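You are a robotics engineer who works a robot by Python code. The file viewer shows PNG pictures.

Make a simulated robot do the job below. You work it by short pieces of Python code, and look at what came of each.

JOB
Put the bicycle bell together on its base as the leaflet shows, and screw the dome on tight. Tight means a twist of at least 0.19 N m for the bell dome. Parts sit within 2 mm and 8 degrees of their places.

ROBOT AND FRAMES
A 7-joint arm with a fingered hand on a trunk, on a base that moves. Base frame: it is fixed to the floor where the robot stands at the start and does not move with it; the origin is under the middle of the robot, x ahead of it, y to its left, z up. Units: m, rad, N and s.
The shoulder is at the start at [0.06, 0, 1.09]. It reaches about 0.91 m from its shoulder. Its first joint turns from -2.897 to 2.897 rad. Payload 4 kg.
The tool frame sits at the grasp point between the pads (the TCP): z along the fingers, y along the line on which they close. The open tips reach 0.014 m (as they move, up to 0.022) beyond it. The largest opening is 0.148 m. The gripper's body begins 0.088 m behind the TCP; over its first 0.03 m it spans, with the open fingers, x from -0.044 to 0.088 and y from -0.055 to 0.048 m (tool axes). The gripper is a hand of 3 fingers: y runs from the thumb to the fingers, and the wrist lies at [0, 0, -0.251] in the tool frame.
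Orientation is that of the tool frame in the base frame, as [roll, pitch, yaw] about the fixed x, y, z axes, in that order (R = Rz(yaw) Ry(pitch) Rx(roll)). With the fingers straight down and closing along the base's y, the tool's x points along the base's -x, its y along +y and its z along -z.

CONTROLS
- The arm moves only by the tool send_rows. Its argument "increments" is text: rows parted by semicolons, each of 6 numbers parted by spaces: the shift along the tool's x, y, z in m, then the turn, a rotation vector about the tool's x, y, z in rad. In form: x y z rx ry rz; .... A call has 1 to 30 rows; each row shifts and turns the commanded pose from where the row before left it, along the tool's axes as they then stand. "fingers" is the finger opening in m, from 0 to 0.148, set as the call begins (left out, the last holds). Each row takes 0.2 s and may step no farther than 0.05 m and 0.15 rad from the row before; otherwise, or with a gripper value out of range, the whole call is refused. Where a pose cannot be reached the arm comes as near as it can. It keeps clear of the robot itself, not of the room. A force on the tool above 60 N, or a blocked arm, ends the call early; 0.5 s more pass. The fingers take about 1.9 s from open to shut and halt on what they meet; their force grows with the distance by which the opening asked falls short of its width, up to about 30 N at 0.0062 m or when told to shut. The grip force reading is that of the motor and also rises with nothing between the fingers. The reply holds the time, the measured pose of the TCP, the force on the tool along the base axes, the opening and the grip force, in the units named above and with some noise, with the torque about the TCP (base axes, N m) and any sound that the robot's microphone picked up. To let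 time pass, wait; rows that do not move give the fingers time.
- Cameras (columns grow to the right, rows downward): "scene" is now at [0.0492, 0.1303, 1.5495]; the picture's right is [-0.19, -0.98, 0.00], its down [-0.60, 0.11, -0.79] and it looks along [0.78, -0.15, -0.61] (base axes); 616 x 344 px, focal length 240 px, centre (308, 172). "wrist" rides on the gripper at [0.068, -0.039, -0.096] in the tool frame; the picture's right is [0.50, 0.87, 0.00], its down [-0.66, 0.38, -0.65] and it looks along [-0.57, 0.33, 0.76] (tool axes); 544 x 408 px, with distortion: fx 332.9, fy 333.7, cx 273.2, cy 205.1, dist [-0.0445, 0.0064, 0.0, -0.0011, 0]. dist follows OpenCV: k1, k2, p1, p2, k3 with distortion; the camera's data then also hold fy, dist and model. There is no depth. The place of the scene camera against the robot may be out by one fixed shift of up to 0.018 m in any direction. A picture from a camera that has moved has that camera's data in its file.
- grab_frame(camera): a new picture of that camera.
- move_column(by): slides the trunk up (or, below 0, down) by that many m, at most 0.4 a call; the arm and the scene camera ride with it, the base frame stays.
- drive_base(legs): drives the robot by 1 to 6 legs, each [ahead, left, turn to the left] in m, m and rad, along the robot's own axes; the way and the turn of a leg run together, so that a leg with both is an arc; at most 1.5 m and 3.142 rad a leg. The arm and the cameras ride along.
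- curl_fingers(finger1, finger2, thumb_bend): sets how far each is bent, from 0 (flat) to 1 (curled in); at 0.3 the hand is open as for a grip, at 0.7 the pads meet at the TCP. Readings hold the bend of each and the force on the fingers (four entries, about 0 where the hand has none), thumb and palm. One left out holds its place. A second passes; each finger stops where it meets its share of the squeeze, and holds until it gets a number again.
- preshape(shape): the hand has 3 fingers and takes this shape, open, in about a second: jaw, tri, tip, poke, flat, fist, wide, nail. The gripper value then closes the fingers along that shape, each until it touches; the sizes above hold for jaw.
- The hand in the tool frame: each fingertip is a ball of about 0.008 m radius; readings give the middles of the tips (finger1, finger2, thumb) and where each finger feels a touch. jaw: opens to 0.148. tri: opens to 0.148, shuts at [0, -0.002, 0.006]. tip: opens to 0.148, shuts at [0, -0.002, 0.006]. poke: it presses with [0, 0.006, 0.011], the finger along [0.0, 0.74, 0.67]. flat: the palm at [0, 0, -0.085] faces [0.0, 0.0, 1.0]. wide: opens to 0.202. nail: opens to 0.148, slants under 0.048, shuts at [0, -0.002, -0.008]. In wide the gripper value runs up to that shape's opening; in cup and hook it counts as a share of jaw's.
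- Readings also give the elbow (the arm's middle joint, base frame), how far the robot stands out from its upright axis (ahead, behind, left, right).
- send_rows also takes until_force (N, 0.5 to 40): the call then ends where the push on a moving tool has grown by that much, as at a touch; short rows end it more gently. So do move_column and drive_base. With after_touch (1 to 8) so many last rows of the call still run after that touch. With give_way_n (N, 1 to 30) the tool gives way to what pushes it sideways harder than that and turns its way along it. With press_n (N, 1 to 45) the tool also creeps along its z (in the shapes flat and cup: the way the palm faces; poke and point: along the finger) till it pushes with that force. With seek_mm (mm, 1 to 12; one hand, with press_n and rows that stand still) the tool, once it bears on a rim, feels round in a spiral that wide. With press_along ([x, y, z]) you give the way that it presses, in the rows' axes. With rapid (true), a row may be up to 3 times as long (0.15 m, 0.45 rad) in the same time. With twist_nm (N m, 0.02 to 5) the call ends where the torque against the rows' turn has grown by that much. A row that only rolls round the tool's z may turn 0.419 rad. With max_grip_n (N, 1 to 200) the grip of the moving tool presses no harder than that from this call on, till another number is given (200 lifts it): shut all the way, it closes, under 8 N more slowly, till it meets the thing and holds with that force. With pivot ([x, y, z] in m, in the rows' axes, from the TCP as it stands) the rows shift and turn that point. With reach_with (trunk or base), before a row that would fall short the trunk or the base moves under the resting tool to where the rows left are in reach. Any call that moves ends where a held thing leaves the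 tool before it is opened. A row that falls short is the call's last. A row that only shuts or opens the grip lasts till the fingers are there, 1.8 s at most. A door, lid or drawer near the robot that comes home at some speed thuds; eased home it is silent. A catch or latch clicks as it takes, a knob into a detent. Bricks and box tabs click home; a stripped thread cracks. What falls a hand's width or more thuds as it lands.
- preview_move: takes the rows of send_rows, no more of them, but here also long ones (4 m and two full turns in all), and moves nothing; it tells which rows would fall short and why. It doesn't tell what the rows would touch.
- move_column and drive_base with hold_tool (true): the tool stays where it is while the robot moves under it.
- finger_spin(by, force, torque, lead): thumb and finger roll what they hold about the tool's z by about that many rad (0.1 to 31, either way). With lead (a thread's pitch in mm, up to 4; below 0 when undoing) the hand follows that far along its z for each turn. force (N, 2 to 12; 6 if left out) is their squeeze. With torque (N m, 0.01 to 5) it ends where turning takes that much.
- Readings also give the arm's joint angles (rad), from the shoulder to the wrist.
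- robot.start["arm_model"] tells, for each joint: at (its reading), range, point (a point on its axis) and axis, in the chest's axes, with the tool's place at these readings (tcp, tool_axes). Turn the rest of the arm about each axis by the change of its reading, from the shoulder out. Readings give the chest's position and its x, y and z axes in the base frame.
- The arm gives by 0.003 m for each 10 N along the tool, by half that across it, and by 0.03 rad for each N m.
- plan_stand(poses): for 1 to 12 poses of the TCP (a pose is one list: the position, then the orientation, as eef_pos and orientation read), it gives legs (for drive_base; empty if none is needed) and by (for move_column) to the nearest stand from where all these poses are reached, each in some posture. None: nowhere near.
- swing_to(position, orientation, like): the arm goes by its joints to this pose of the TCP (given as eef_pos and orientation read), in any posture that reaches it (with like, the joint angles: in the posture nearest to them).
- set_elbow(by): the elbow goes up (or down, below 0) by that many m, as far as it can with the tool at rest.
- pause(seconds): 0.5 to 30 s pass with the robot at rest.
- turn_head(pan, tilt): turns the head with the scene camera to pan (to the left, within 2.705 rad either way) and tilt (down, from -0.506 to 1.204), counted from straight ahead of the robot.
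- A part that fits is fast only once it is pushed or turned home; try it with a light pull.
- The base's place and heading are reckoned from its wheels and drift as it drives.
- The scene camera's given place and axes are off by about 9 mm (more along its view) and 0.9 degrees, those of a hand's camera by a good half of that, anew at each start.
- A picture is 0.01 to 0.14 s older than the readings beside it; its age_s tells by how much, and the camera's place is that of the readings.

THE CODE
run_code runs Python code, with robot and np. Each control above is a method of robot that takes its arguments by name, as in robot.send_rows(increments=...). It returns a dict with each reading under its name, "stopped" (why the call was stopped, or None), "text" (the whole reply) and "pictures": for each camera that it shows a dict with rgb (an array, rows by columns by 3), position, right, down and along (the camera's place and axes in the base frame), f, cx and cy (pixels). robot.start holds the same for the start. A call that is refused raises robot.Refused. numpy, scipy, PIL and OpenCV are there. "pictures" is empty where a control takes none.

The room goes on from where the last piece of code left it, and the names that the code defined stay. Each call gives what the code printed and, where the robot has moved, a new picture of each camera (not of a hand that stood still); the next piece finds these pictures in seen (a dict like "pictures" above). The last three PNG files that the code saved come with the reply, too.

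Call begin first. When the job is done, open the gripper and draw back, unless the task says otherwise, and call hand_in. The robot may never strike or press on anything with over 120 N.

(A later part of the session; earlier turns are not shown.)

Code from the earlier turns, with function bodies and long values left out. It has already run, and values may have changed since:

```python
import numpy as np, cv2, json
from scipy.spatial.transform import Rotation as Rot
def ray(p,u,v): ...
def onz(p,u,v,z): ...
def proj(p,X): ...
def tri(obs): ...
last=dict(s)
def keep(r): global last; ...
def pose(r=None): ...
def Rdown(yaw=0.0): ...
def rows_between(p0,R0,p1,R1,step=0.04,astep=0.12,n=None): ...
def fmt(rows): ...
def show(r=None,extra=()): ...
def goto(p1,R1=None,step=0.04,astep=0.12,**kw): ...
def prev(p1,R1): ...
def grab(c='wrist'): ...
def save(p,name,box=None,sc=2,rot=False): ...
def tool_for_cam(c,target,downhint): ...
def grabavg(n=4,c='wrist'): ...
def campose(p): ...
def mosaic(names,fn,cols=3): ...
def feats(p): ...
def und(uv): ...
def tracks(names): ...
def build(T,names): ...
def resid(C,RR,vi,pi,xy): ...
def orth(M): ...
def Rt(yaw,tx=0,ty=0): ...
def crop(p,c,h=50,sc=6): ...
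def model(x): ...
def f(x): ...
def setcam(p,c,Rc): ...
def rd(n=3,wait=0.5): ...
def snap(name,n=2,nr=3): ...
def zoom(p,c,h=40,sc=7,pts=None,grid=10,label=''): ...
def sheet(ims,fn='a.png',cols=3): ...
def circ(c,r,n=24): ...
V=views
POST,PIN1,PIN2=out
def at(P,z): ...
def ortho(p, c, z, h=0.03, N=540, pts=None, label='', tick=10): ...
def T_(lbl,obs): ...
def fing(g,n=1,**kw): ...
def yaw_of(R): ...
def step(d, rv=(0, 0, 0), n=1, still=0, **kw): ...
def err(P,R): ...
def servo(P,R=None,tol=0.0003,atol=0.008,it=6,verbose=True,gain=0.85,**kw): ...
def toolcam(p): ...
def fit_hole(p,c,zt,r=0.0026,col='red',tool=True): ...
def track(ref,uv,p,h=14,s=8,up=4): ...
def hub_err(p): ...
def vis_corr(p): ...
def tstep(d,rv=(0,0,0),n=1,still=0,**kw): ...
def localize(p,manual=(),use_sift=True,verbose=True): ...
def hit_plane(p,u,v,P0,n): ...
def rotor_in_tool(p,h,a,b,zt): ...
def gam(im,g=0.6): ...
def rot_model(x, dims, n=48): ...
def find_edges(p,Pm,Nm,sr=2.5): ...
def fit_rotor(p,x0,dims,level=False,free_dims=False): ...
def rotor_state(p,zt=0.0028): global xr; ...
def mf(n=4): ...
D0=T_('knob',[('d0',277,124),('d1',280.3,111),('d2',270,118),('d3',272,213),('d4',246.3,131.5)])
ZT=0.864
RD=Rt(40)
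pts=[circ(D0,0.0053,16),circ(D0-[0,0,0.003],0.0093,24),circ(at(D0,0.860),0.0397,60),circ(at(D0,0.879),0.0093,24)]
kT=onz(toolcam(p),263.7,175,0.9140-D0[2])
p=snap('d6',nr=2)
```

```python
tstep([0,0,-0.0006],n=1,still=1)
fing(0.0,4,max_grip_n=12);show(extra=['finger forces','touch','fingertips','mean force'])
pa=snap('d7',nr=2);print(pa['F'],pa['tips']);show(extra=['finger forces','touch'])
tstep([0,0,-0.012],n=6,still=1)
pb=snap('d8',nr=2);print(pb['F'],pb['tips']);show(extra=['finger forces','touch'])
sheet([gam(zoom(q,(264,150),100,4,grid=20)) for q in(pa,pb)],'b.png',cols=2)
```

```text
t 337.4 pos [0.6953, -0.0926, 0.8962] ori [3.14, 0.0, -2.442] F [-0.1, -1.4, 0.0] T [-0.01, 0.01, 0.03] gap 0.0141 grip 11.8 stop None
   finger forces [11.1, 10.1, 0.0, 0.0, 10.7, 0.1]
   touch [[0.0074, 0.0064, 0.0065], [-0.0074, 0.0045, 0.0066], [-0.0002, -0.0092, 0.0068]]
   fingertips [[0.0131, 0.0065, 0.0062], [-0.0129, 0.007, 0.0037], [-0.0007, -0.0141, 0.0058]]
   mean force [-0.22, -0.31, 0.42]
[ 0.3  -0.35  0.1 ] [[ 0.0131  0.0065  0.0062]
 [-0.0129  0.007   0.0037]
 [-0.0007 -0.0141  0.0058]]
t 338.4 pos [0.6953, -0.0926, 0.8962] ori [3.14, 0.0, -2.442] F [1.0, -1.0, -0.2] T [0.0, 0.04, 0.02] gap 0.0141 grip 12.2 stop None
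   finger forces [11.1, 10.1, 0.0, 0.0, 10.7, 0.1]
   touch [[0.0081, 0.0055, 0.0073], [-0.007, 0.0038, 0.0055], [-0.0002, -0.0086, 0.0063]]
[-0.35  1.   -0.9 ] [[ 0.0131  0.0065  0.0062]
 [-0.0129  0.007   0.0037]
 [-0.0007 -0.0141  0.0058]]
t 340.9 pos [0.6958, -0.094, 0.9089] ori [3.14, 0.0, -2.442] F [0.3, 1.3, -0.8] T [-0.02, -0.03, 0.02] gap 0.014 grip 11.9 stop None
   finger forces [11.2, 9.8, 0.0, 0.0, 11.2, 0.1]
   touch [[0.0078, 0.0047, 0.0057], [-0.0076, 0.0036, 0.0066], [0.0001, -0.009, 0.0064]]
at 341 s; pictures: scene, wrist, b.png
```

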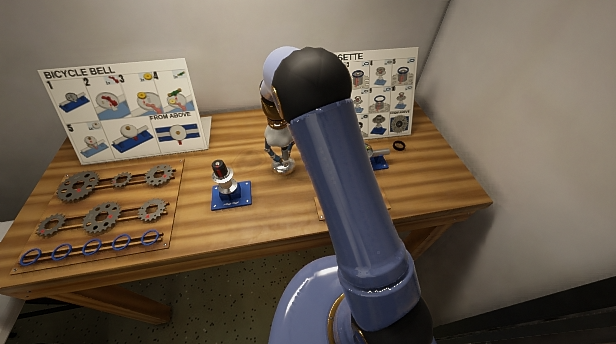

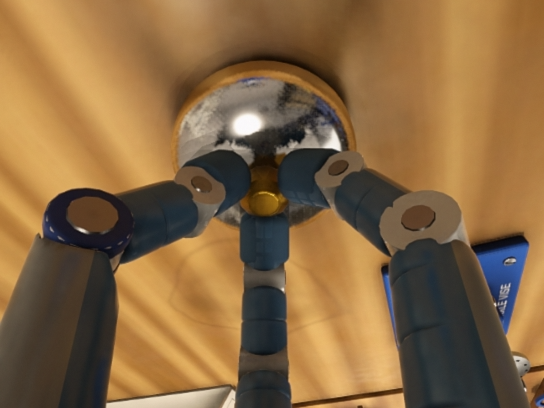

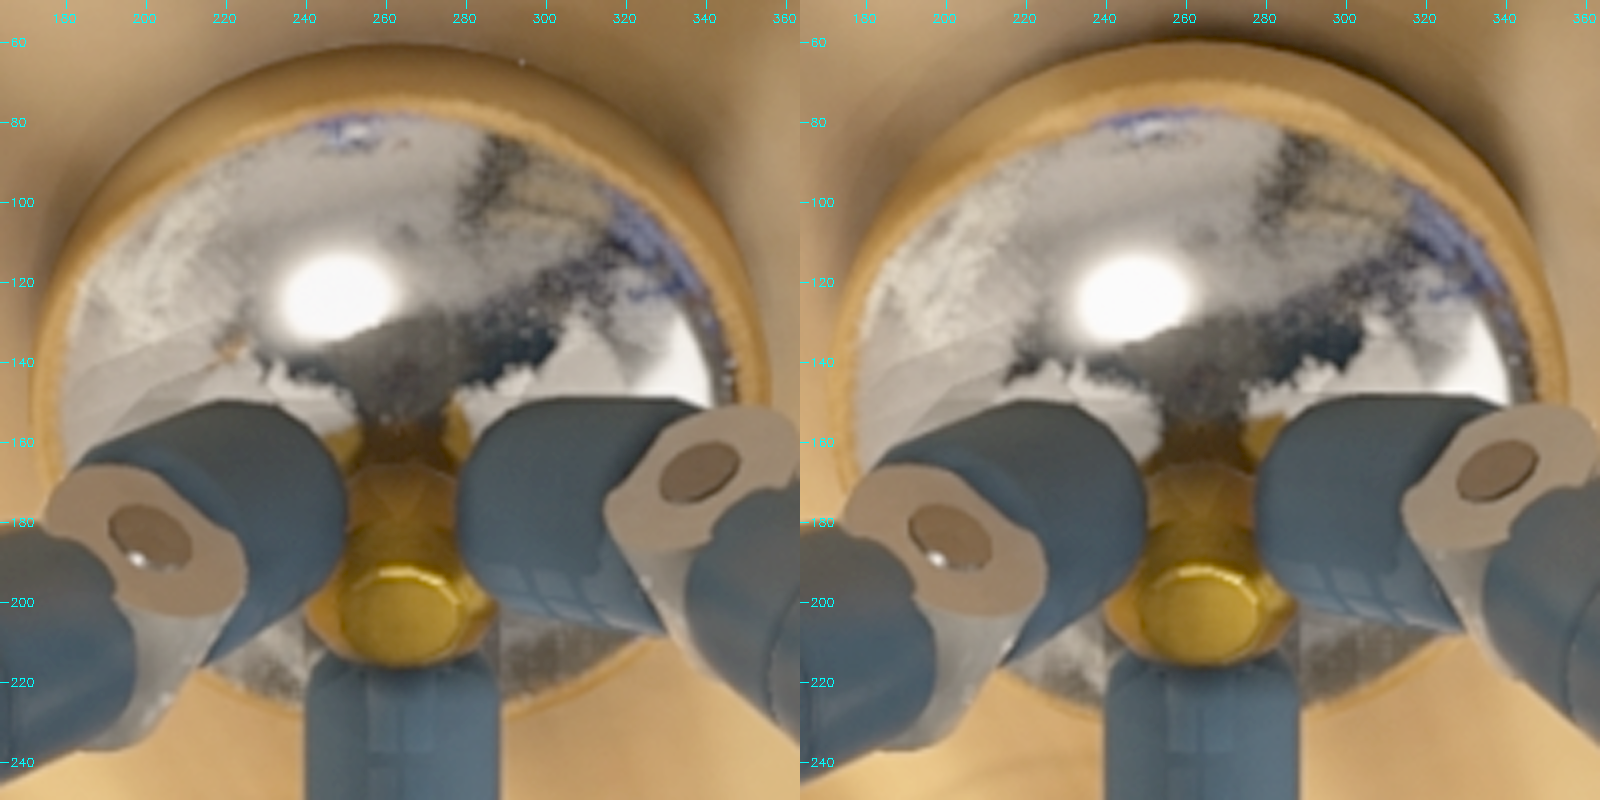

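```python
step([0,0,0.115],n=7)
goto(at(POST,1.02),RD,step=0.02);keep(robot.pause(seconds=0.5));goto(at(POST,1.005),RD,step=0.005)
p=snap('d9',nr=2);show(extra=['finger forces','joint angles']);P,R=localize(p);print(p['F'],(POST-P)*1000,R[:,2])
def domepts(p,zr=0.036):
    return p['tcpv']+circ([0,0,zr],0.0397,60)@p['Rv'].T
sheet([gam(zoom(p,(264,140),125,4,grid=20,pts=[domepts(p),circ(at(POST,0.934),0.038,60),[p['tcpv']+p['Rv']@[0,0,0.001]]]))],'b.png',cols=1)
```

```text
t 348.3 pos [0.6598, -0.3473, 1.0048] ori [3.14, 0.0, -2.442] F [0.0, 0.0, -0.9] T [0.0, -0.04, 0.0] gap 0.014 grip 11.7 stop None
   finger forces [10.6, 10.1, 0.0, 0.0, 12.2, 0.1]
   joint angles [0.077, 0.485, -0.304, 1.585, 0.161, 1.096, -2.691]
loc n 228 med 0.32 manual [] dx [-0.29 -0.14 -0.18  0.21 -0.42  1.02] sd [0.16 0.11 0.17]
[-0.2  -0.35 -0.8 ] [  0.957    1.7442 -46.6379] [-0.0006  0.0014 -1.    ]
at 348 s; pictures: scene, wrist, b.png
```

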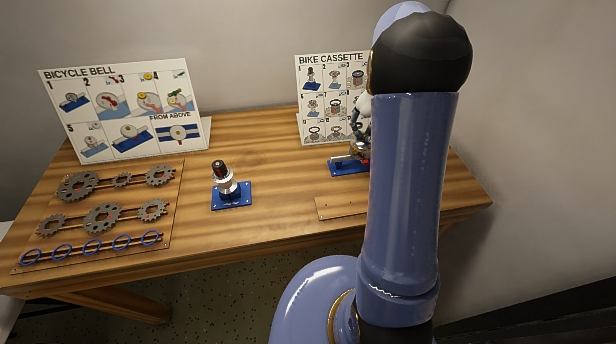

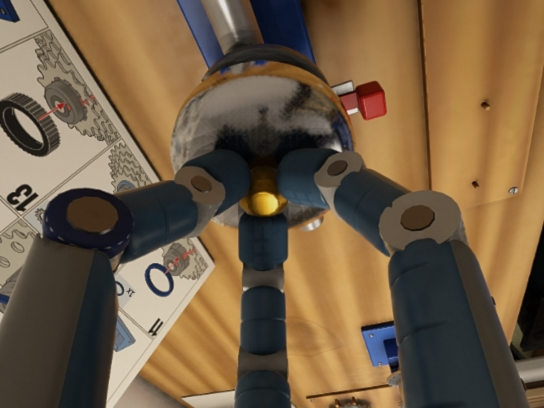

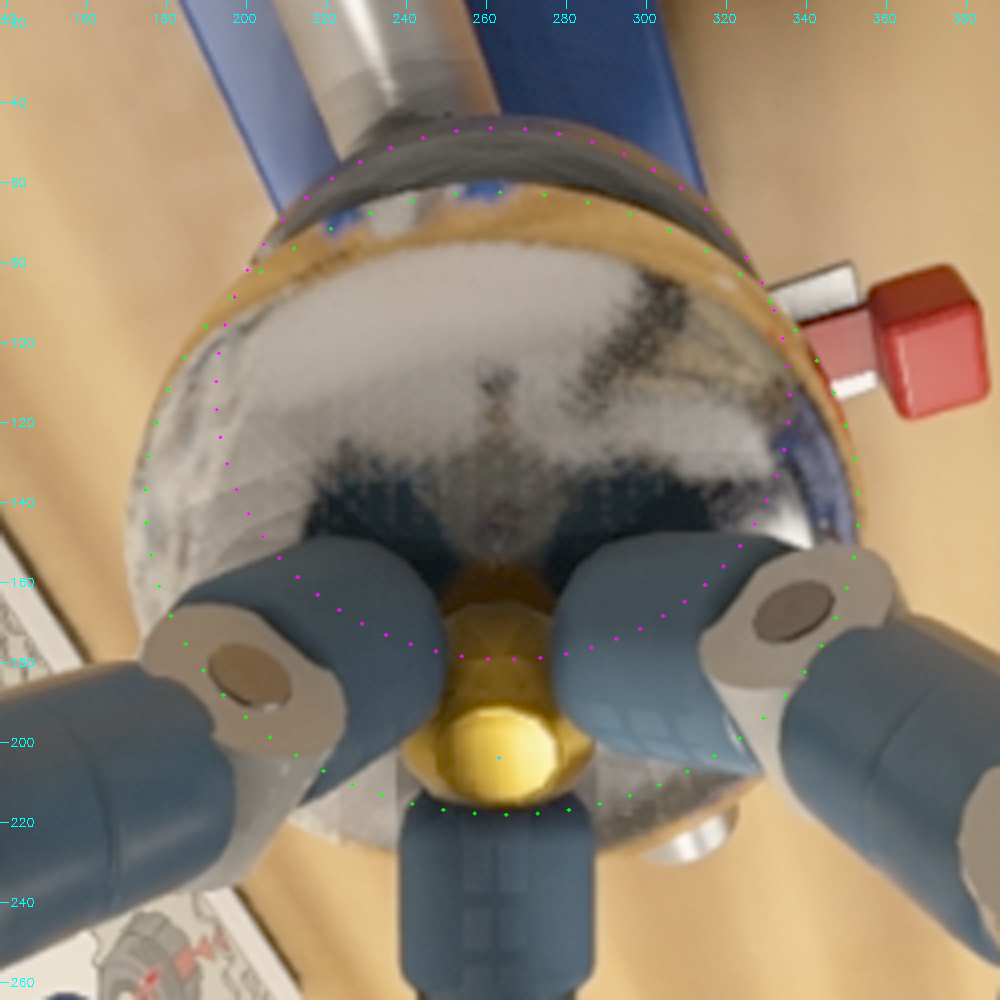

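```python
hT=np.array([-0.00005,-0.00045,0.015])
e=POST-(P+R@hT);print(e*1000)
step([e[0],e[1],-0.003],n=2,still=1)
step([0,0,-0.016],n=8,until_force=2.5);show()
p=snap('d10',nr=1);P,R=localize(p);e=POST-(P+R@hT);print(P,e*1000)
sheet([gam(zoom(p,(264,140),125,4,grid=20,pts=[domepts(p),circ(at(POST,0.934),0.038,60),[p['tcpv']+p['Rv']@[0,0,0.001]]]))],'b.png',cols=1)
```

```text
[  0.6378   2.0346 -31.6372]
t 351.0 pos [0.6597, -0.3446, 0.9845] ori [3.14, 0.0, -2.442] F [-0.8, -0.1, -0.9] T [0.0, -0.02, -0.02] gap 0.014 grip 11.9 stop None
loc n 191 med 0.32 manual [] dx [-0.06 -0.71  0.64  0.77 -0.85  1.17] sd [0.16 0.12 0.2 ]
[ 0.6596 -0.3454  0.9852] [  0.5065  -0.0016 -12.2574]
at 352 s; pictures: scene, wrist, b.png
```

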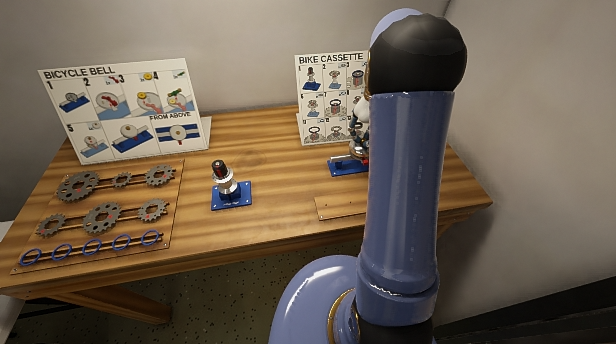

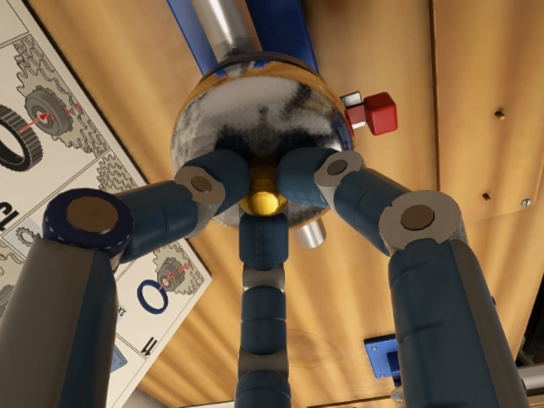

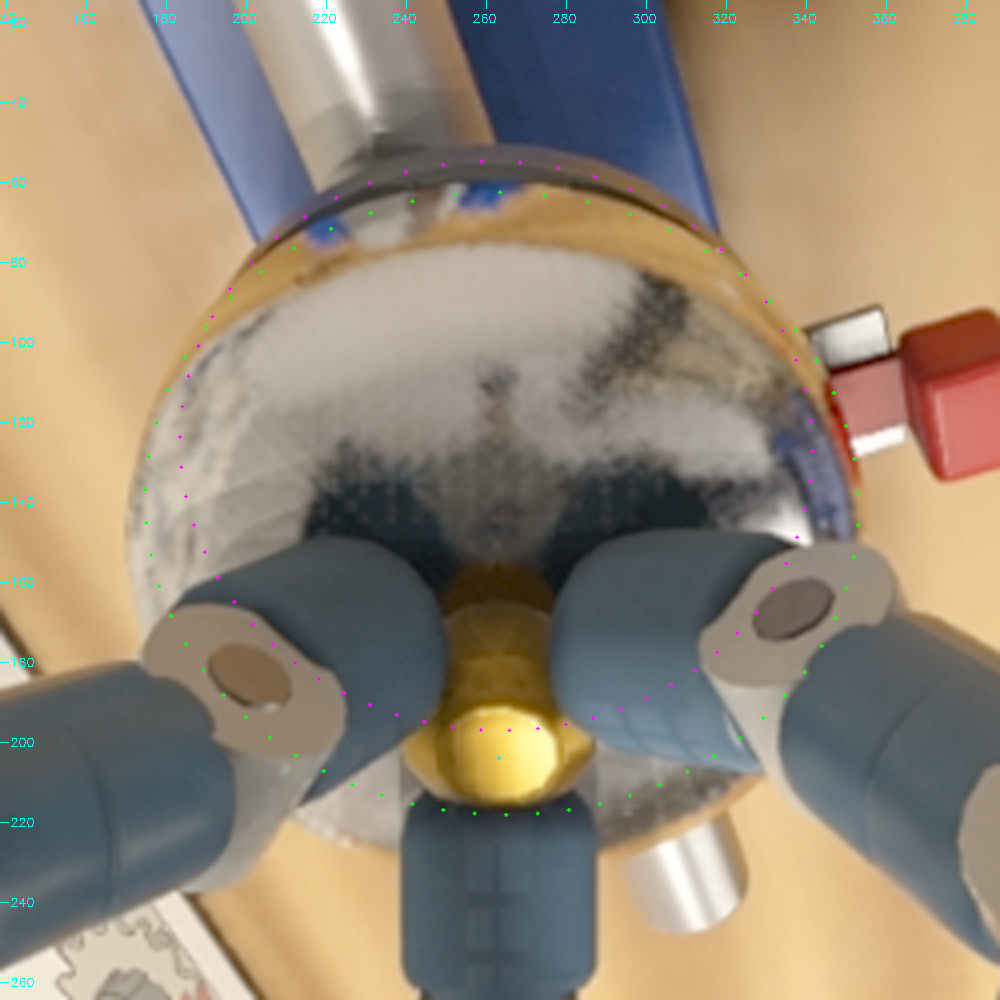

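```python
step([0.0004,0,-0.001],n=1,still=1)
r=step([0,0,-0.014],n=28,until_force=2.5);print(r['text'])
p=snap('d11',nr=2);P,R=localize(p);e=POST-(P+R@hT);print(P,e*1000,p['F'])
sheet([gam(zoom(p,(264,140),125,4,grid=20,pts=[domepts(p),circ(at(POST,0.934),0.038,60),[p['tcpv']+p['Rv']@[0,0,0.001]]]))],'b.png',cols=1)
```

```text
time: 355.5
eef_pos: [0.6607, -0.3461, 0.9771]
orientation: [3.14, -0.002, -2.442]
ft_force: [-1.9, -0.8, -1.7]
ft_torque: [-0.01, 0.05, 0.04]
finger_gap: 0.0138
finger_force: 12.0
shape: tip
bend: [0.67, 0.67, 0.66]
finger forces: [11.7, 9.3, 0.0, 0.0, 11.4, 0.0]
fingertips: [[0.0136, 0.0067, 0.0061], [-0.0129, 0.007, 0.0037], [0.0, -0.0149, 0.0061]]
touch: [[0.0083, 0.0048, 0.0064], [-0.0076, 0.0045, 0.005], [0.0005, -0.0087, 0.0063]]
joint angles: [0.082, 0.52, -0.29, 1.618, 0.169, 1.03, -2.693]
elbow: [0.3889, -0.2295, 1.3665]
joints allow a turn about the tool's z of: [6.283, -1.222]
trunk travel left (down, up): [-0.525, 0.065]
robot x, y, heading: [0.1349, -0.2052, 0.0]
stands out: [0.581, 0.335, 0.324, 0.296]
chest position: [0.1329, -0.2047, 1.0895]
chest axes: [[1.0, 0.0014, -0.0001], [-0.0014, 1.0, 0.0001], [0.0001, -0.0001, 1.0]]
head pan, tilt: [-0.201, 0.899]
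stopped in row 14: the force on the tool changed by as much as was asked; the commanded pose now lies on the row's line, as far along as the tool got
loc n 200 med 0.35 manual [] dx [-0.15  0.34  0.95  1.05 -1.33  0.61] sd [0.16 0.12 0.2 ]
[ 0.6605 -0.3458  0.978 ] [-0.3907  0.357  -5.0677] [-2.   -1.75 -1.85]
at 356 s; pictures: scene, wrist, b.png
```

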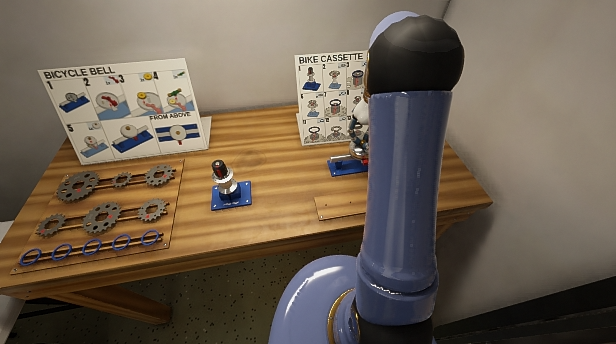

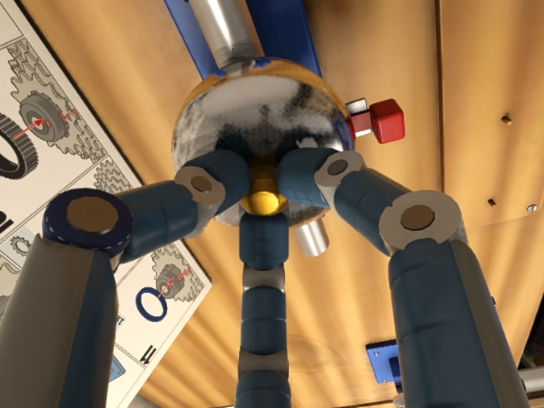

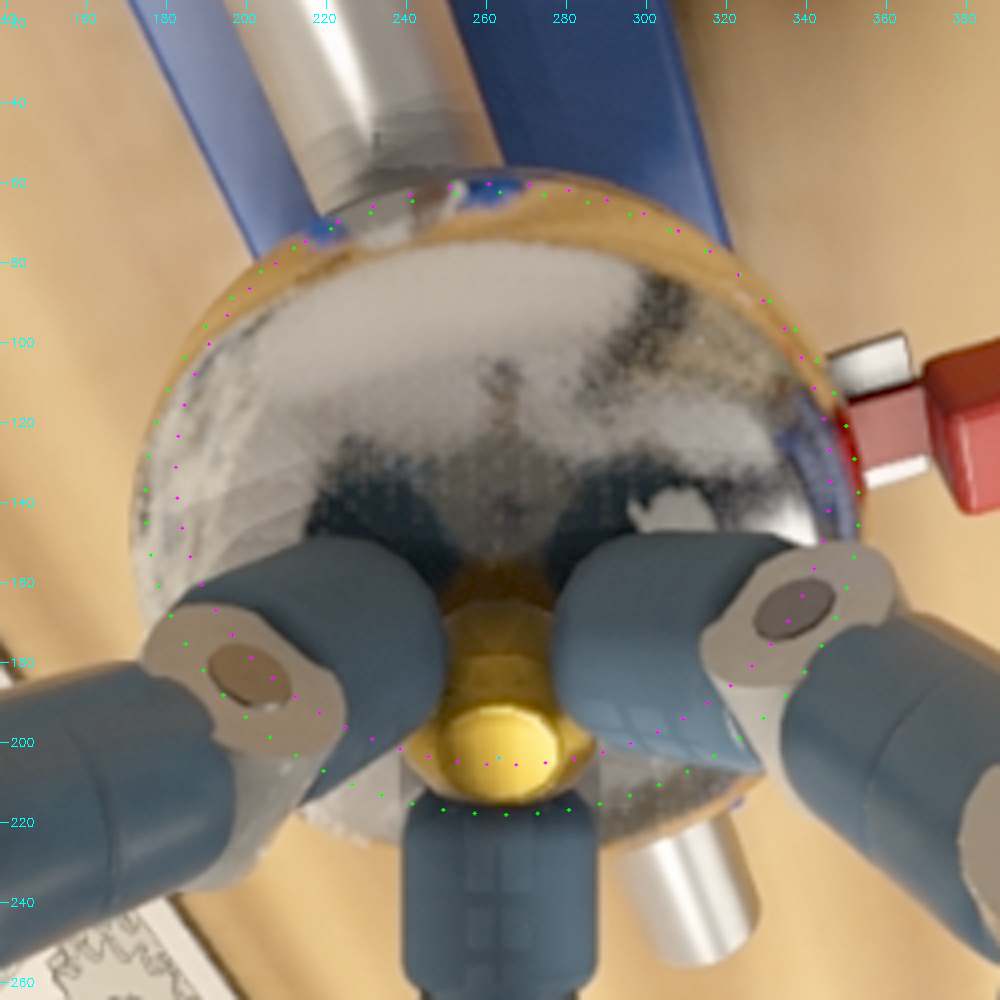

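```python
step([-0.0003,-0.0003,0],n=1,still=4);print(last.get('mean force'))
r=step([0,0,-0.006],n=12,until_force=3.5);show()
print(mf())
p=snap('d12',nr=1);P,R=localize(p);e=POST-(P+R@hT);print(P,e*1000,p['F'])
```

```text
[-1.36, -1.15, -1.81]
t 359.1 pos [0.6605, -0.3463, 0.9769] ori [3.14, 0.0, -2.442] F [0.4, -0.7, 0.7] T [0.03, 0.0, 0.03] gap 0.014 grip 11.8 stop stopped in row 5: the force on the tool changed by as much as was asked; the commanded pose now lies on the row's line, as far along as the tool got
[0.3, -0.27, 0.84]
loc n 185 med 0.31 manual [] dx [-0.14  0.26  0.81  0.13 -0.67  1.69] sd [0.16 0.12 0.2 ]
[ 0.6604 -0.346   0.9777] [-0.2096  0.6354 -4.7317] [-0.1  0.1  0.4]
at 361 s; pictures: scene, wrist
```

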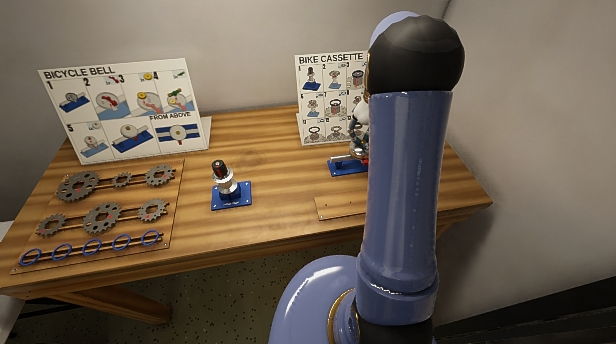

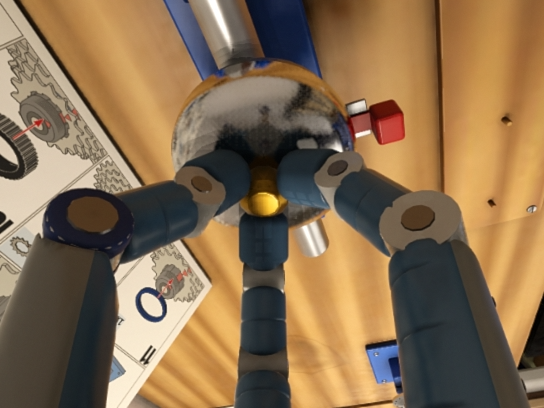

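```python
def turn(a,n,dz=0.0,still=0,**kw):
    rows=[np.r_[0,0,dz/n,0,0,a/n]]*n+[np.zeros(6)]*still
    return keep(robot.send_rows(increments=fmt(rows),**kw))
r=turn(np.pi/2,8,press_n=3,twist_nm=0.12);print(r['text'])
p=snap('d13',nr=2);P,R=localize(p);print(P,(POST-P)*1000,p['F'])
```

```text
time: 362.7
eef_pos: [0.6607, -0.3463, 0.9766]
orientation: [3.138, -0.003, 2.268]
ft_force: [0.7, -0.6, 2.0]
ft_torque: [0.0, 0.01, 0.0]
finger_gap: 0.0141
finger_force: 12.2
shape: tip
bend: [0.67, 0.67, 0.66]
finger forces: [13.2, 10.4, 0.0, 0.0, 12.3, 0.0]
fingertips: [[0.0134, 0.0072, 0.006], [-0.0129, 0.007, 0.0037], [-0.0004, -0.0138, 0.0055]]
touch: [[0.0082, 0.0052, 0.0067], [-0.0087, 0.0044, 0.0046], [0.0, -0.0092, 0.0063]]
joint angles: [-0.119, 0.569, -0.579, 1.618, 0.351, 1.061, -1.257]
elbow: [0.4005, -0.1999, 1.3568]
joints allow a turn about the tool's z of: [4.712, -2.793]
trunk travel left (down, up): [-0.525, 0.065]
robot x, y, heading: [0.1349, -0.2052, 0.0]
stands out: [0.585, 0.335, 0.324, 0.296]
chest position: [0.1329, -0.2045, 1.0895]
chest axes: [[1.0, 0.0015, -0.0001], [-0.0015, 1.0, -0.0001], [0.0001, 0.0001, 1.0]]
head pan, tilt: [-0.201, 0.899]
loc n 403 med 0.27 manual [] dx [-0.23  0.56  0.65  1.5   1.04  0.44] sd [0.07 0.07 0.13]
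[ 0.6605 -0.3457  0.9773] [ -0.0025   0.0412 -19.2703] [-0.3  -0.2   0.65]
at 364 s; pictures: scene, wrist
```

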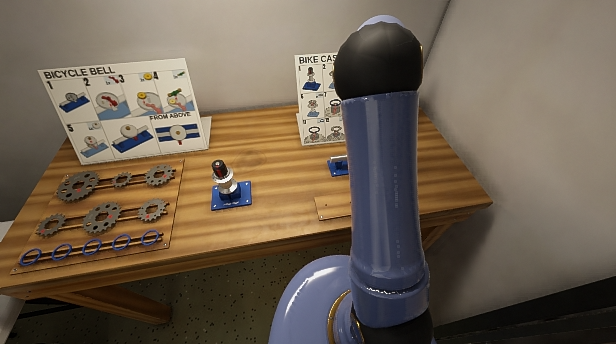

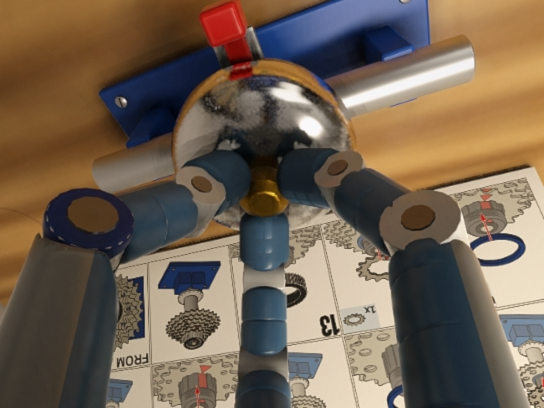

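```python
tot=np.pi/2
r=turn(np.radians(150),12,press_n=3,twist_nm=0.12);tot+=np.radians(150);show(extra=['joint angles','finger forces',"joints allow a turn about the tool's z of"]);print(r['text'].split('\n')[-1])
p=snap('d14',nr=2);print(p['F'])
try: P,R=localize(p);print(P,(POST-P)*1000)
except Exception as ex: print(ex)
```

```text
t 366.5 pos [0.6606, -0.3452, 0.977] ori [3.139, -0.008, -0.354] F [-0.6, -0.7, 0.2] T [-0.02, -0.03, -0.02] gap 0.014 grip 12.3 stop None
   joint angles [-0.417, 0.763, -1.077, 1.628, 0.714, 1.187, 1.107]
   finger forces [11.5, 10.9, 0.0, 0.1, 11.7, 0.0]
   joints allow a turn about the tool's z of [2.094, -5.411]
head pan, tilt: [-0.201, 0.899]
[-0.3   0.05  1.5 ]
OpenCV(4.12.0) /io/opencv/modules/calib3d/src/undistort.dispatch.cpp:347: error: (-215:Assertion failed) CV_IS_MAT(_src) && CV_IS_MAT(_dst) && (_src->rows == 1 || _src->cols == 1) && (_dst->rows == 1 || _dst->cols == 1) && _src->cols + _src->rows - 1 == _dst->rows + _dst->cols - 1 && (CV_MAT_TYPE(_src->type) == CV_32FC2 || CV_MAT_TYPE(_src->type) == CV_64FC2) && (CV_MAT_TYPE(_dst->type) == CV_32FC2 || CV_MAT_TYPE(_dst->type) == CV_64FC2) in function 'cvUndistortPointsInternal'
at 368 s; pictures: scene, wrist
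```

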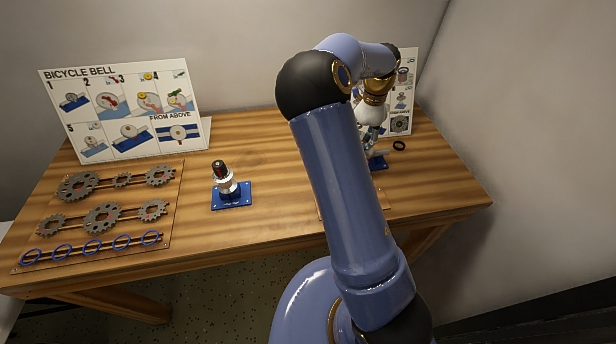

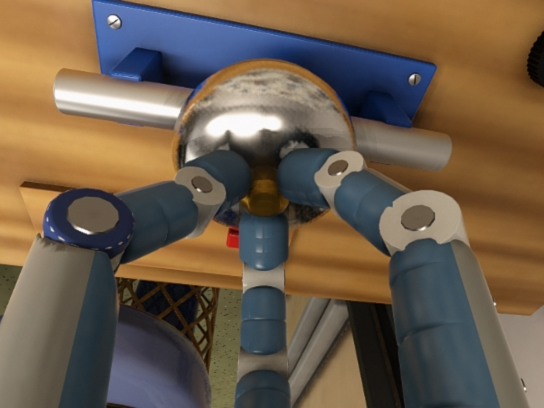

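```python
r=tstep([0,0,-0.002],n=8,until_force=3.5);show();print(mf())
```

```text
t 369.4 pos [0.6606, -0.3453, 0.9771] ori [3.138, -0.006, -0.35] F [-1.3, -0.7, -1.5] T [-0.01, 0.0, 0.04] gap 0.014 grip 12.1 stop None
[-0.63, -0.42, -1.85]
at 370 s; pictures: scene, wrist
```

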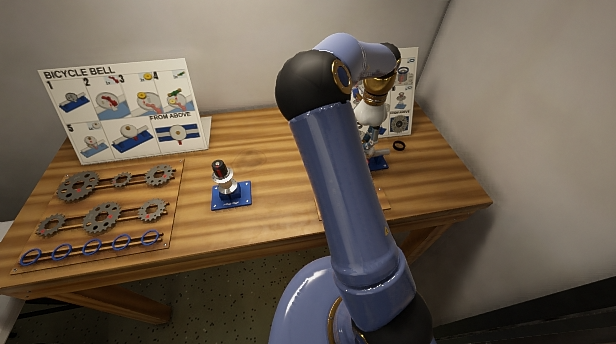

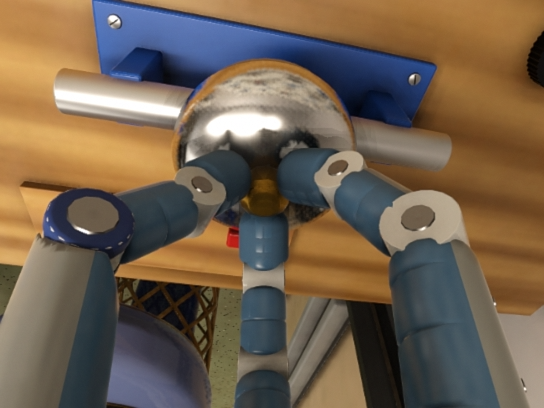

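```python
r=tstep([0,0,-0.001],n=4,still=3);show();print(mf())
r=tstep([0,0,0.0016],n=2,still=3);print(last.get('mean force'))
fing(0.030,3);show(extra=['finger forces','touch'])
tstep([0,0,-0.001],n=1)
r=turn(-np.radians(240),12,twist_nm=0.15);show(extra=['joint angles','finger forces'])
p=snap('d15',nr=1);P,R=localize(p);print(P,(POST-P)*1000)
sheet([gam(zoom(p,(264,190),60,7,grid=10,pts=[[at(POST,z) for z in(0.970,0.972,0.974,0.976,0.978)]]))],'b.png',cols=1)
```

```text
t 372.2 pos [0.6607, -0.3448, 0.9774] ori [3.138, -0.006, -0.35] F [-0.2, -2.3, -4.5] T [-0.05, -0.01, 0.0] gap 0.0138 grip 12.1 stop None
[-0.83, -2.34, -4.9]
[-0.6, -0.26, 0.14]
t 375.9 pos [0.6608, -0.3448, 0.977] ori [3.138, -0.007, -0.352] F [0.4, -0.3, 0.3] T [-0.04, -0.05, -0.02] gap 0.0308 grip 0.0 stop None
   finger forces [0.0, 0.0, 0.0, 0.0, 0.0, 0.1]
   touch None
t 379.2 pos [0.6592, -0.3455, 0.9783] ori [3.139, -0.001, -2.443] F [0.9, 0.7, -0.1] T [0.0, 0.01, -0.03] gap 0.0308 grip 0.0 stop None
   joint angles [0.197, 0.503, -0.133, 1.625, 0.075, 1.019, -2.621]
   finger forces [0.0, 0.0, 0.0, 0.0, 0.0, 0.0]
loc n 178 med 0.28 manual [] dx [ 0.17 -0.21 -0.11  0.51 -0.32  1.26] sd [0.17 0.13 0.21]
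[ 0.6595 -0.3455  0.978 ] [  0.9938  -0.1919 -20.0089]
at 380 s; pictures: scene, wrist, b.png
```

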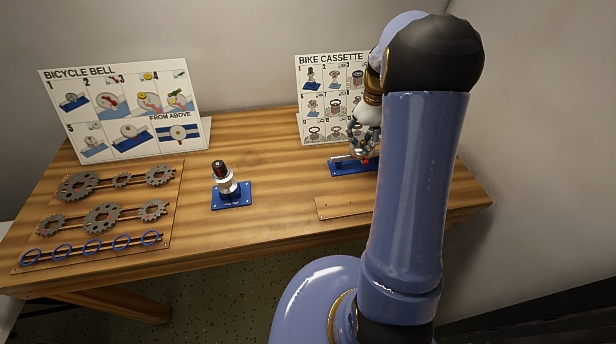

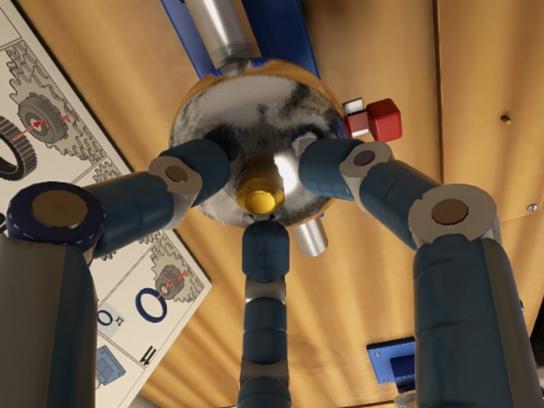

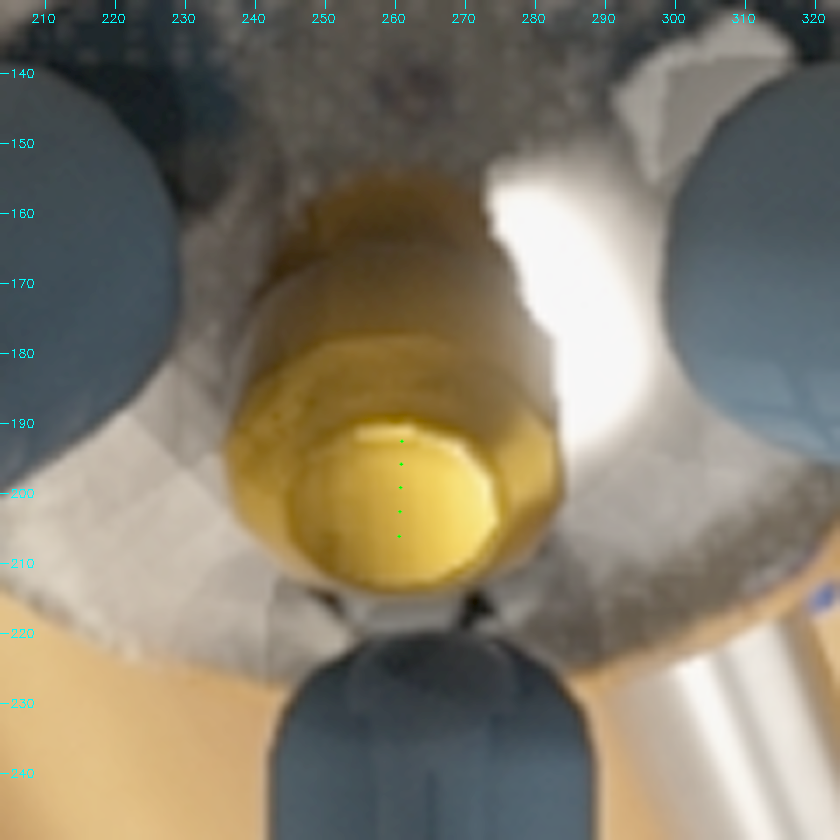

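```python
tot=np.radians(240)
ref15=V['d15']
def knob_z(p):
    # knob top by template from d15, as a height on the post axis
    pr=proj(p,at(POST,KZ))[0];h,s_,up=16,7,4
    g=lambda im:cv2.resize(im.astype(np.float32),None,fx=up,fy=up,interpolation=cv2.INTER_CUBIC)
    U,Vv=int(round(pr[0])),int(round(pr[1]))
    m=cv2.matchTemplate(g(p['rgb'][Vv-h-s_:Vv+h+s_+1,U-h-s_:U+h+s_+1]),g(ref15['rgb'][202-h:202+h+1,260-h:260+h+1]),cv2.TM_CCOEFF_NORMED)
    _,mx,_,l=cv2.minMaxLoc(m);uv=np.array([U,Vv])+np.array(l)/up-s_
    zs=np.arange(0.96,0.985,0.00005);d=np.linalg.norm(proj(p,np.array([at(POST,z) for z in zs]))-uv,axis=1)
    print('knob px',uv,'score %.2f'%mx,'z %.4f'%zs[d.argmin()],'miss %.1f'%d.min());return zs[d.argmin()]
KZ=0.9757
def centre(p):
    P,R=p['tcpv'],p['Rv'];e=at(POST,KZ+0.0010)-P
    step(e,n=2,still=1)
def stroke(k,twist=0.12,ang=240):
    global tot,KZ
    y0=pose()[1]
    fing(0.0,3,max_grip_n=14);print(' grip',last['finger_gap'],last['finger forces'],last.get('mean force'))
    r=turn(np.radians(ang),int(ang/13),press_n=3,twist_nm=twist);show()
    a=(-np.degrees(Rot.from_matrix(pose()[1]@y0.T).as_euler('xyz')[2]))%360
    if a>340:a-=360
    tot+=np.radians(a);print(' turned',round(a),'total',round(np.degrees(tot)))
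    if r['stopped']: return False
    fing(0.030,3);tstep([0,0,-0.0012],n=1)
    r=turn(-np.radians(a),12,twist_nm=0.15)
    if r['stopped']: print('rewind stopped',r['stopped']);return False
    p=snap(k,nr=1);localize(p,verbose=False);KZ=knob_z(p);return True
ok=True
for k in('s1','s2'):
    centre(V['d15'] if k=='s1' else V['s1'])
    ok=stroke(k)
    if not ok: break
show(extra=['joint angles'])
if ok: sheet([gam(zoom(V[k],(264,190),60,6,grid=10,pts=[[at(POST,z) for z in(0.970,0.972,0.974,0.976,0.978)]])) for k in('s1','s2')],'b.png',cols=2)
```

```text
grip 0.0148 [0.5, 8.9, 0.0, 0.1, 0.4, 0.0] [0.55, 1.68, 3.29]
t 386.1 pos [0.6578, -0.3469, 0.9764] ori [-3.139, 0.002, -0.351] F [-7.0, -1.6, 2.7] T [-0.02, 0.1, 0.02] gap 0.0151 grip 14.5 stop None
 turned 240 total 480
knob px [264.75 202.75] score 0.96 z 0.9750 miss 0.2
 grip 0.0144 [13.6, 12.8, 0.0, 0.1, 13.4, 0.0] [0.38, 0.59, 1.19]
t 398.4 pos [0.6601, -0.3462, 0.9756] ori [-3.14, -0.001, -0.352] F [-2.1, -2.7, 2.4] T [-0.02, 0.03, 0.02] gap 0.0144 grip 13.5 stop None
 turned 240 total 720
knob px [262.5 203. ] score 0.96 z 0.9742 miss 0.1
t 404.1 pos [0.66, -0.345, 0.9751] ori [-3.139, 0.0, -2.455] F [-0.2, 0.4, -0.1] T [-0.03, 0.0, 0.01] gap 0.0318 grip 0.1 stop None
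   joint angles [0.365, 0.506, 0.096, 1.628, -0.056, 1.009, -2.508]
at 404 s; pictures: scene, wrist, b.png
```

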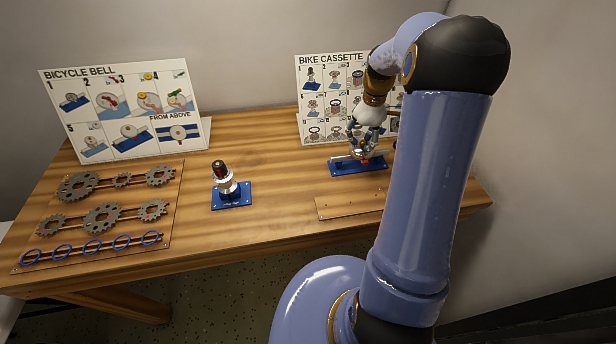

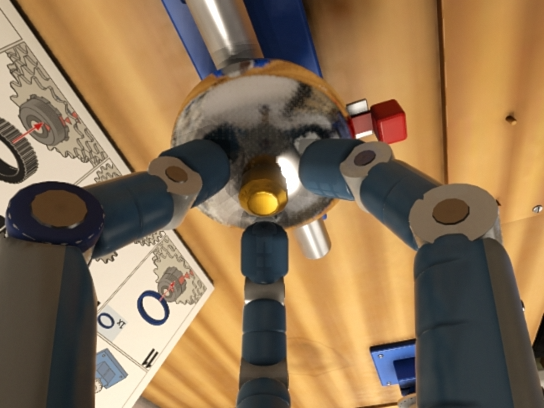

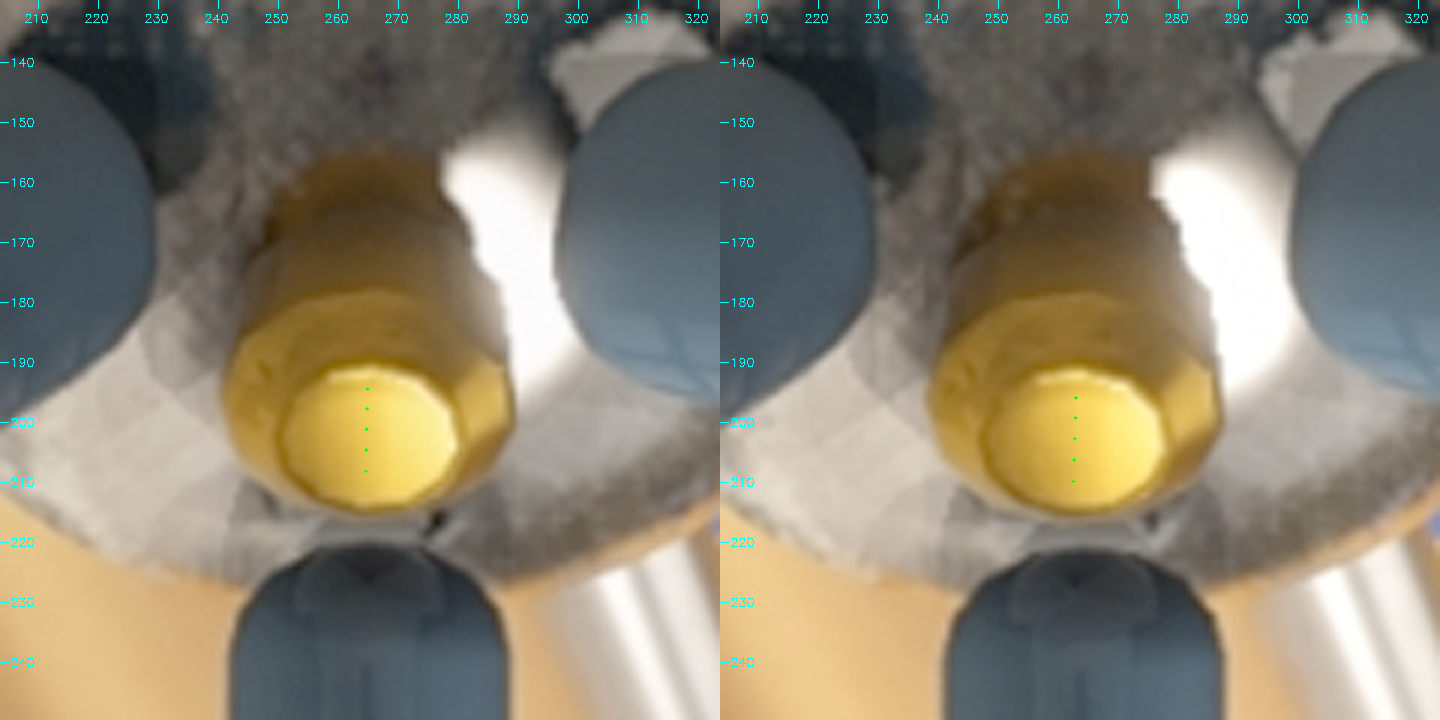

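```python
def centre(p,dz=0.0014):
    P,R=p['tcpv'],p['Rv'];e=at(POST,KZ+dz)-P
    step(e,n=2,still=1)
def stroke(k,twist=0.10,ang=240,grip=7,deg=11):
    global tot,KZ
    y0=pose()[1]
    fing(0.0,6,max_grip_n=grip);print(' grip',last['finger_gap'],last['finger forces'],last.get('mean force'))
    r=turn(np.radians(ang),min(30,int(ang/deg)),press_n=2,twist_nm=twist);show()
    a=(-np.degrees(Rot.from_matrix(pose()[1]@y0.T).as_euler('xyz')[2]))%360
    if a>340:a-=360
    tot+=np.radians(a);print(' turned',round(a),'total',round(np.degrees(tot)))
    if r['stopped']: return False
    fing(0.030,3);tstep([0,0,-0.0012],n=1)
    r=turn(-np.radians(a),12,twist_nm=0.15)
    if r['stopped']: print('rewind stopped',r['stopped']);return False
    p=snap(k,nr=1);localize(p,verbose=False);KZ=knob_z(p);print(' q',last['joint angles'],'elbow',last['elbow']);return True
prevk='s2'
for k in('s3','s4'):
    centre(V[prevk]);ok=stroke(k)
    if not ok: break
    prevk=k
```

```text
grip 0.0159 [7.8, 6.3, 0.0, 0.0, 5.7, 0.0] [-1.29, -0.2, 1.94]
t 411.5 pos [0.661, -0.3466, 0.9755] ori [3.14, -0.002, -0.363] F [2.9, -1.2, 1.0] T [-0.01, -0.04, 0.03] gap 0.015 grip 7.0 stop None
 turned 240 total 960
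knob px [261.5  201.25] score 0.97 z 0.9737 miss 0.6
 q [0.426, 0.506, 0.176, 1.625, -0.101, 1.018, -2.477] elbow [0.3705, -0.2768, 1.3644]
 grip 0.0141 [5.6, 11.2, 0.0, 0.1, 5.6, 0.1] [0.95, 2.44, 3.99]
t 424.2 pos [0.6582, -0.3466, 0.9761] ori [3.137, -0.001, -0.354] F [-6.1, -0.4, 1.0] T [-0.04, 0.04, 0.04] gap 0.0138 grip 6.7 stop None
 turned 240 total 1199
knob px [264.75 199.75] score 0.94 z 0.9726 miss 0.5
 q [0.461, 0.515, 0.223, 1.616, -0.126, 1.025, -2.457] elbow [0.3705, -0.285, 1.3649]
at 430 s; pictures: scene, wrist
```

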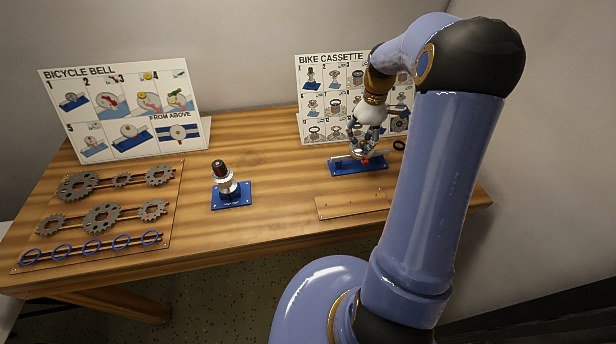

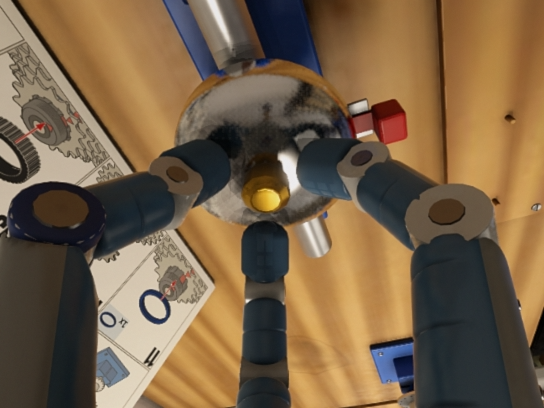

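```python
def centre(p,dz=0.0014):
    for i in range(4):
        e=at(POST,KZ+dz)-p['tcpv']
        if i>0 and np.linalg.norm(e[:2])<0.0004 and abs(e[2])<0.0005: break
        step(e*(1 if i==0 else 0.8),n=2,still=2)
        p=snap('tmp',n=1,nr=1);localize(p,verbose=False)
    print(' centred',i,np.round((at(POST,KZ+dz)-p['tcpv'])*1000,2))
for k in('s5','s6'):
    centre(V[prevk]);ok=stroke(k)
    if not ok: break
    prevk=k
```

```text
centred 3 [ 0.23 -0.68  0.18]
 grip 0.0154 [8.9, 8.0, 0.1, 0.1, 5.6, 0.0] [-0.15, 1.4, 2.8]
t 442.5 pos [0.6583, -0.3462, 0.9745] ori [-3.139, -0.006, -0.364] F [-2.0, -4.8, 2.8] T [-0.04, 0.02, 0.13] gap 0.0151 grip 7.2 stop None
 turned 240 total 1440
knob px [264.25 200.5 ] score 0.93 z 0.9721 miss 0.8
 q [0.508, 0.525, 0.293, 1.621, -0.171, 1.023, -2.421] elbow [0.3702, -0.2924, 1.3624]
 centred 3 [-0.32 -0.47 -0.4 ]
 grip 0.0139 [5.9, 3.3, 0.0, 0.0, 6.1, 0.0] [0.38, -0.87, 0.64]
t 458.0 pos [0.6615, -0.3448, 0.9737] ori [-3.14, -0.001, 3.117] F [-1.2, -2.7, 0.2] T [-0.01, 0.01, 0.13] gap 0.014 grip 6.9 stop stopped in row 5: the torque grew by the amount asked; the commanded pose is now the measured one
 turned 41 total 1481
at 458 s; pictures: scene, wrist
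```

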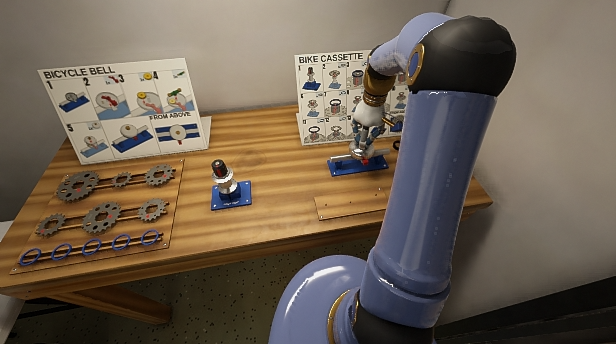

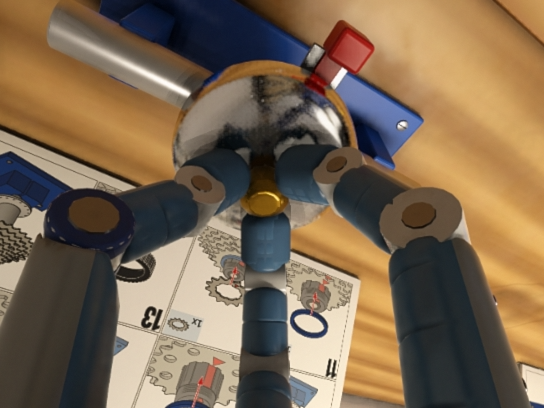

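```python
def mt(n=6):
    rs=[keep(robot.pause(seconds=0.5)) for _ in range(n)]
    T=np.array([r['ft_torque'] for r in rs]);F=np.mean([r.get('mean force',r['ft_force']) for r in rs],0)
    return T.mean(0),T[:,2].std(),F
print(mt())
fing(0.0,4,max_grip_n=22);show(extra=['finger forces','touch'])
print(mt())
for i in range(5):
    r=turn(0.04,2,still=1,twist_nm=0.12)
    T_m,sd,F=mt(4);print(i,'yaw',last['orientation'][2],'T',T_m,'sd %.3f'%sd,'F',F,r['stopped'],last['finger forces'])
    if T_m[2]>0.21 or r['stopped']: break
```

```text
(array([-0.0167,  0.0117,  0.1283]), np.float64(0.021921577396609843), array([-1.64  , -1.54  ,  0.5233]))
t 461.9 pos [0.6615, -0.3452, 0.9734] ori [-3.141, 0.002, 3.12] F [-1.7, -3.0, -0.3] T [0.0, 0.05, 0.14] gap 0.0137 grip 21.8 stop None
   finger forces [21.1, 19.4, 0.1, 0.0, 20.4, 0.0]
   touch [[0.0092, 0.0034, 0.0057], [-0.0077, 0.0046, 0.0057], [-0.0004, -0.0089, 0.0061]]
(array([-0.0167,  0.0483,  0.1483]), np.float64(0.014624940645653539), array([-1.67  , -2.5183, -0.0883]))
0 yaw 3.081 T [-0.0125  0.0425  0.18  ] sd 0.016 F [-1.4625 -2.72    0.2175] None [22.3, 21.5, 0.0, 0.0, 20.0, 0.1]
1 yaw 3.042 T [-0.025   0.0425  0.2175] sd 0.023 F [-1.5625 -2.79   -0.0625] None [22.4, 22.0, 0.1, 0.0, 19.2, 0.1]
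at 470 s; pictures: scene, wrist
```

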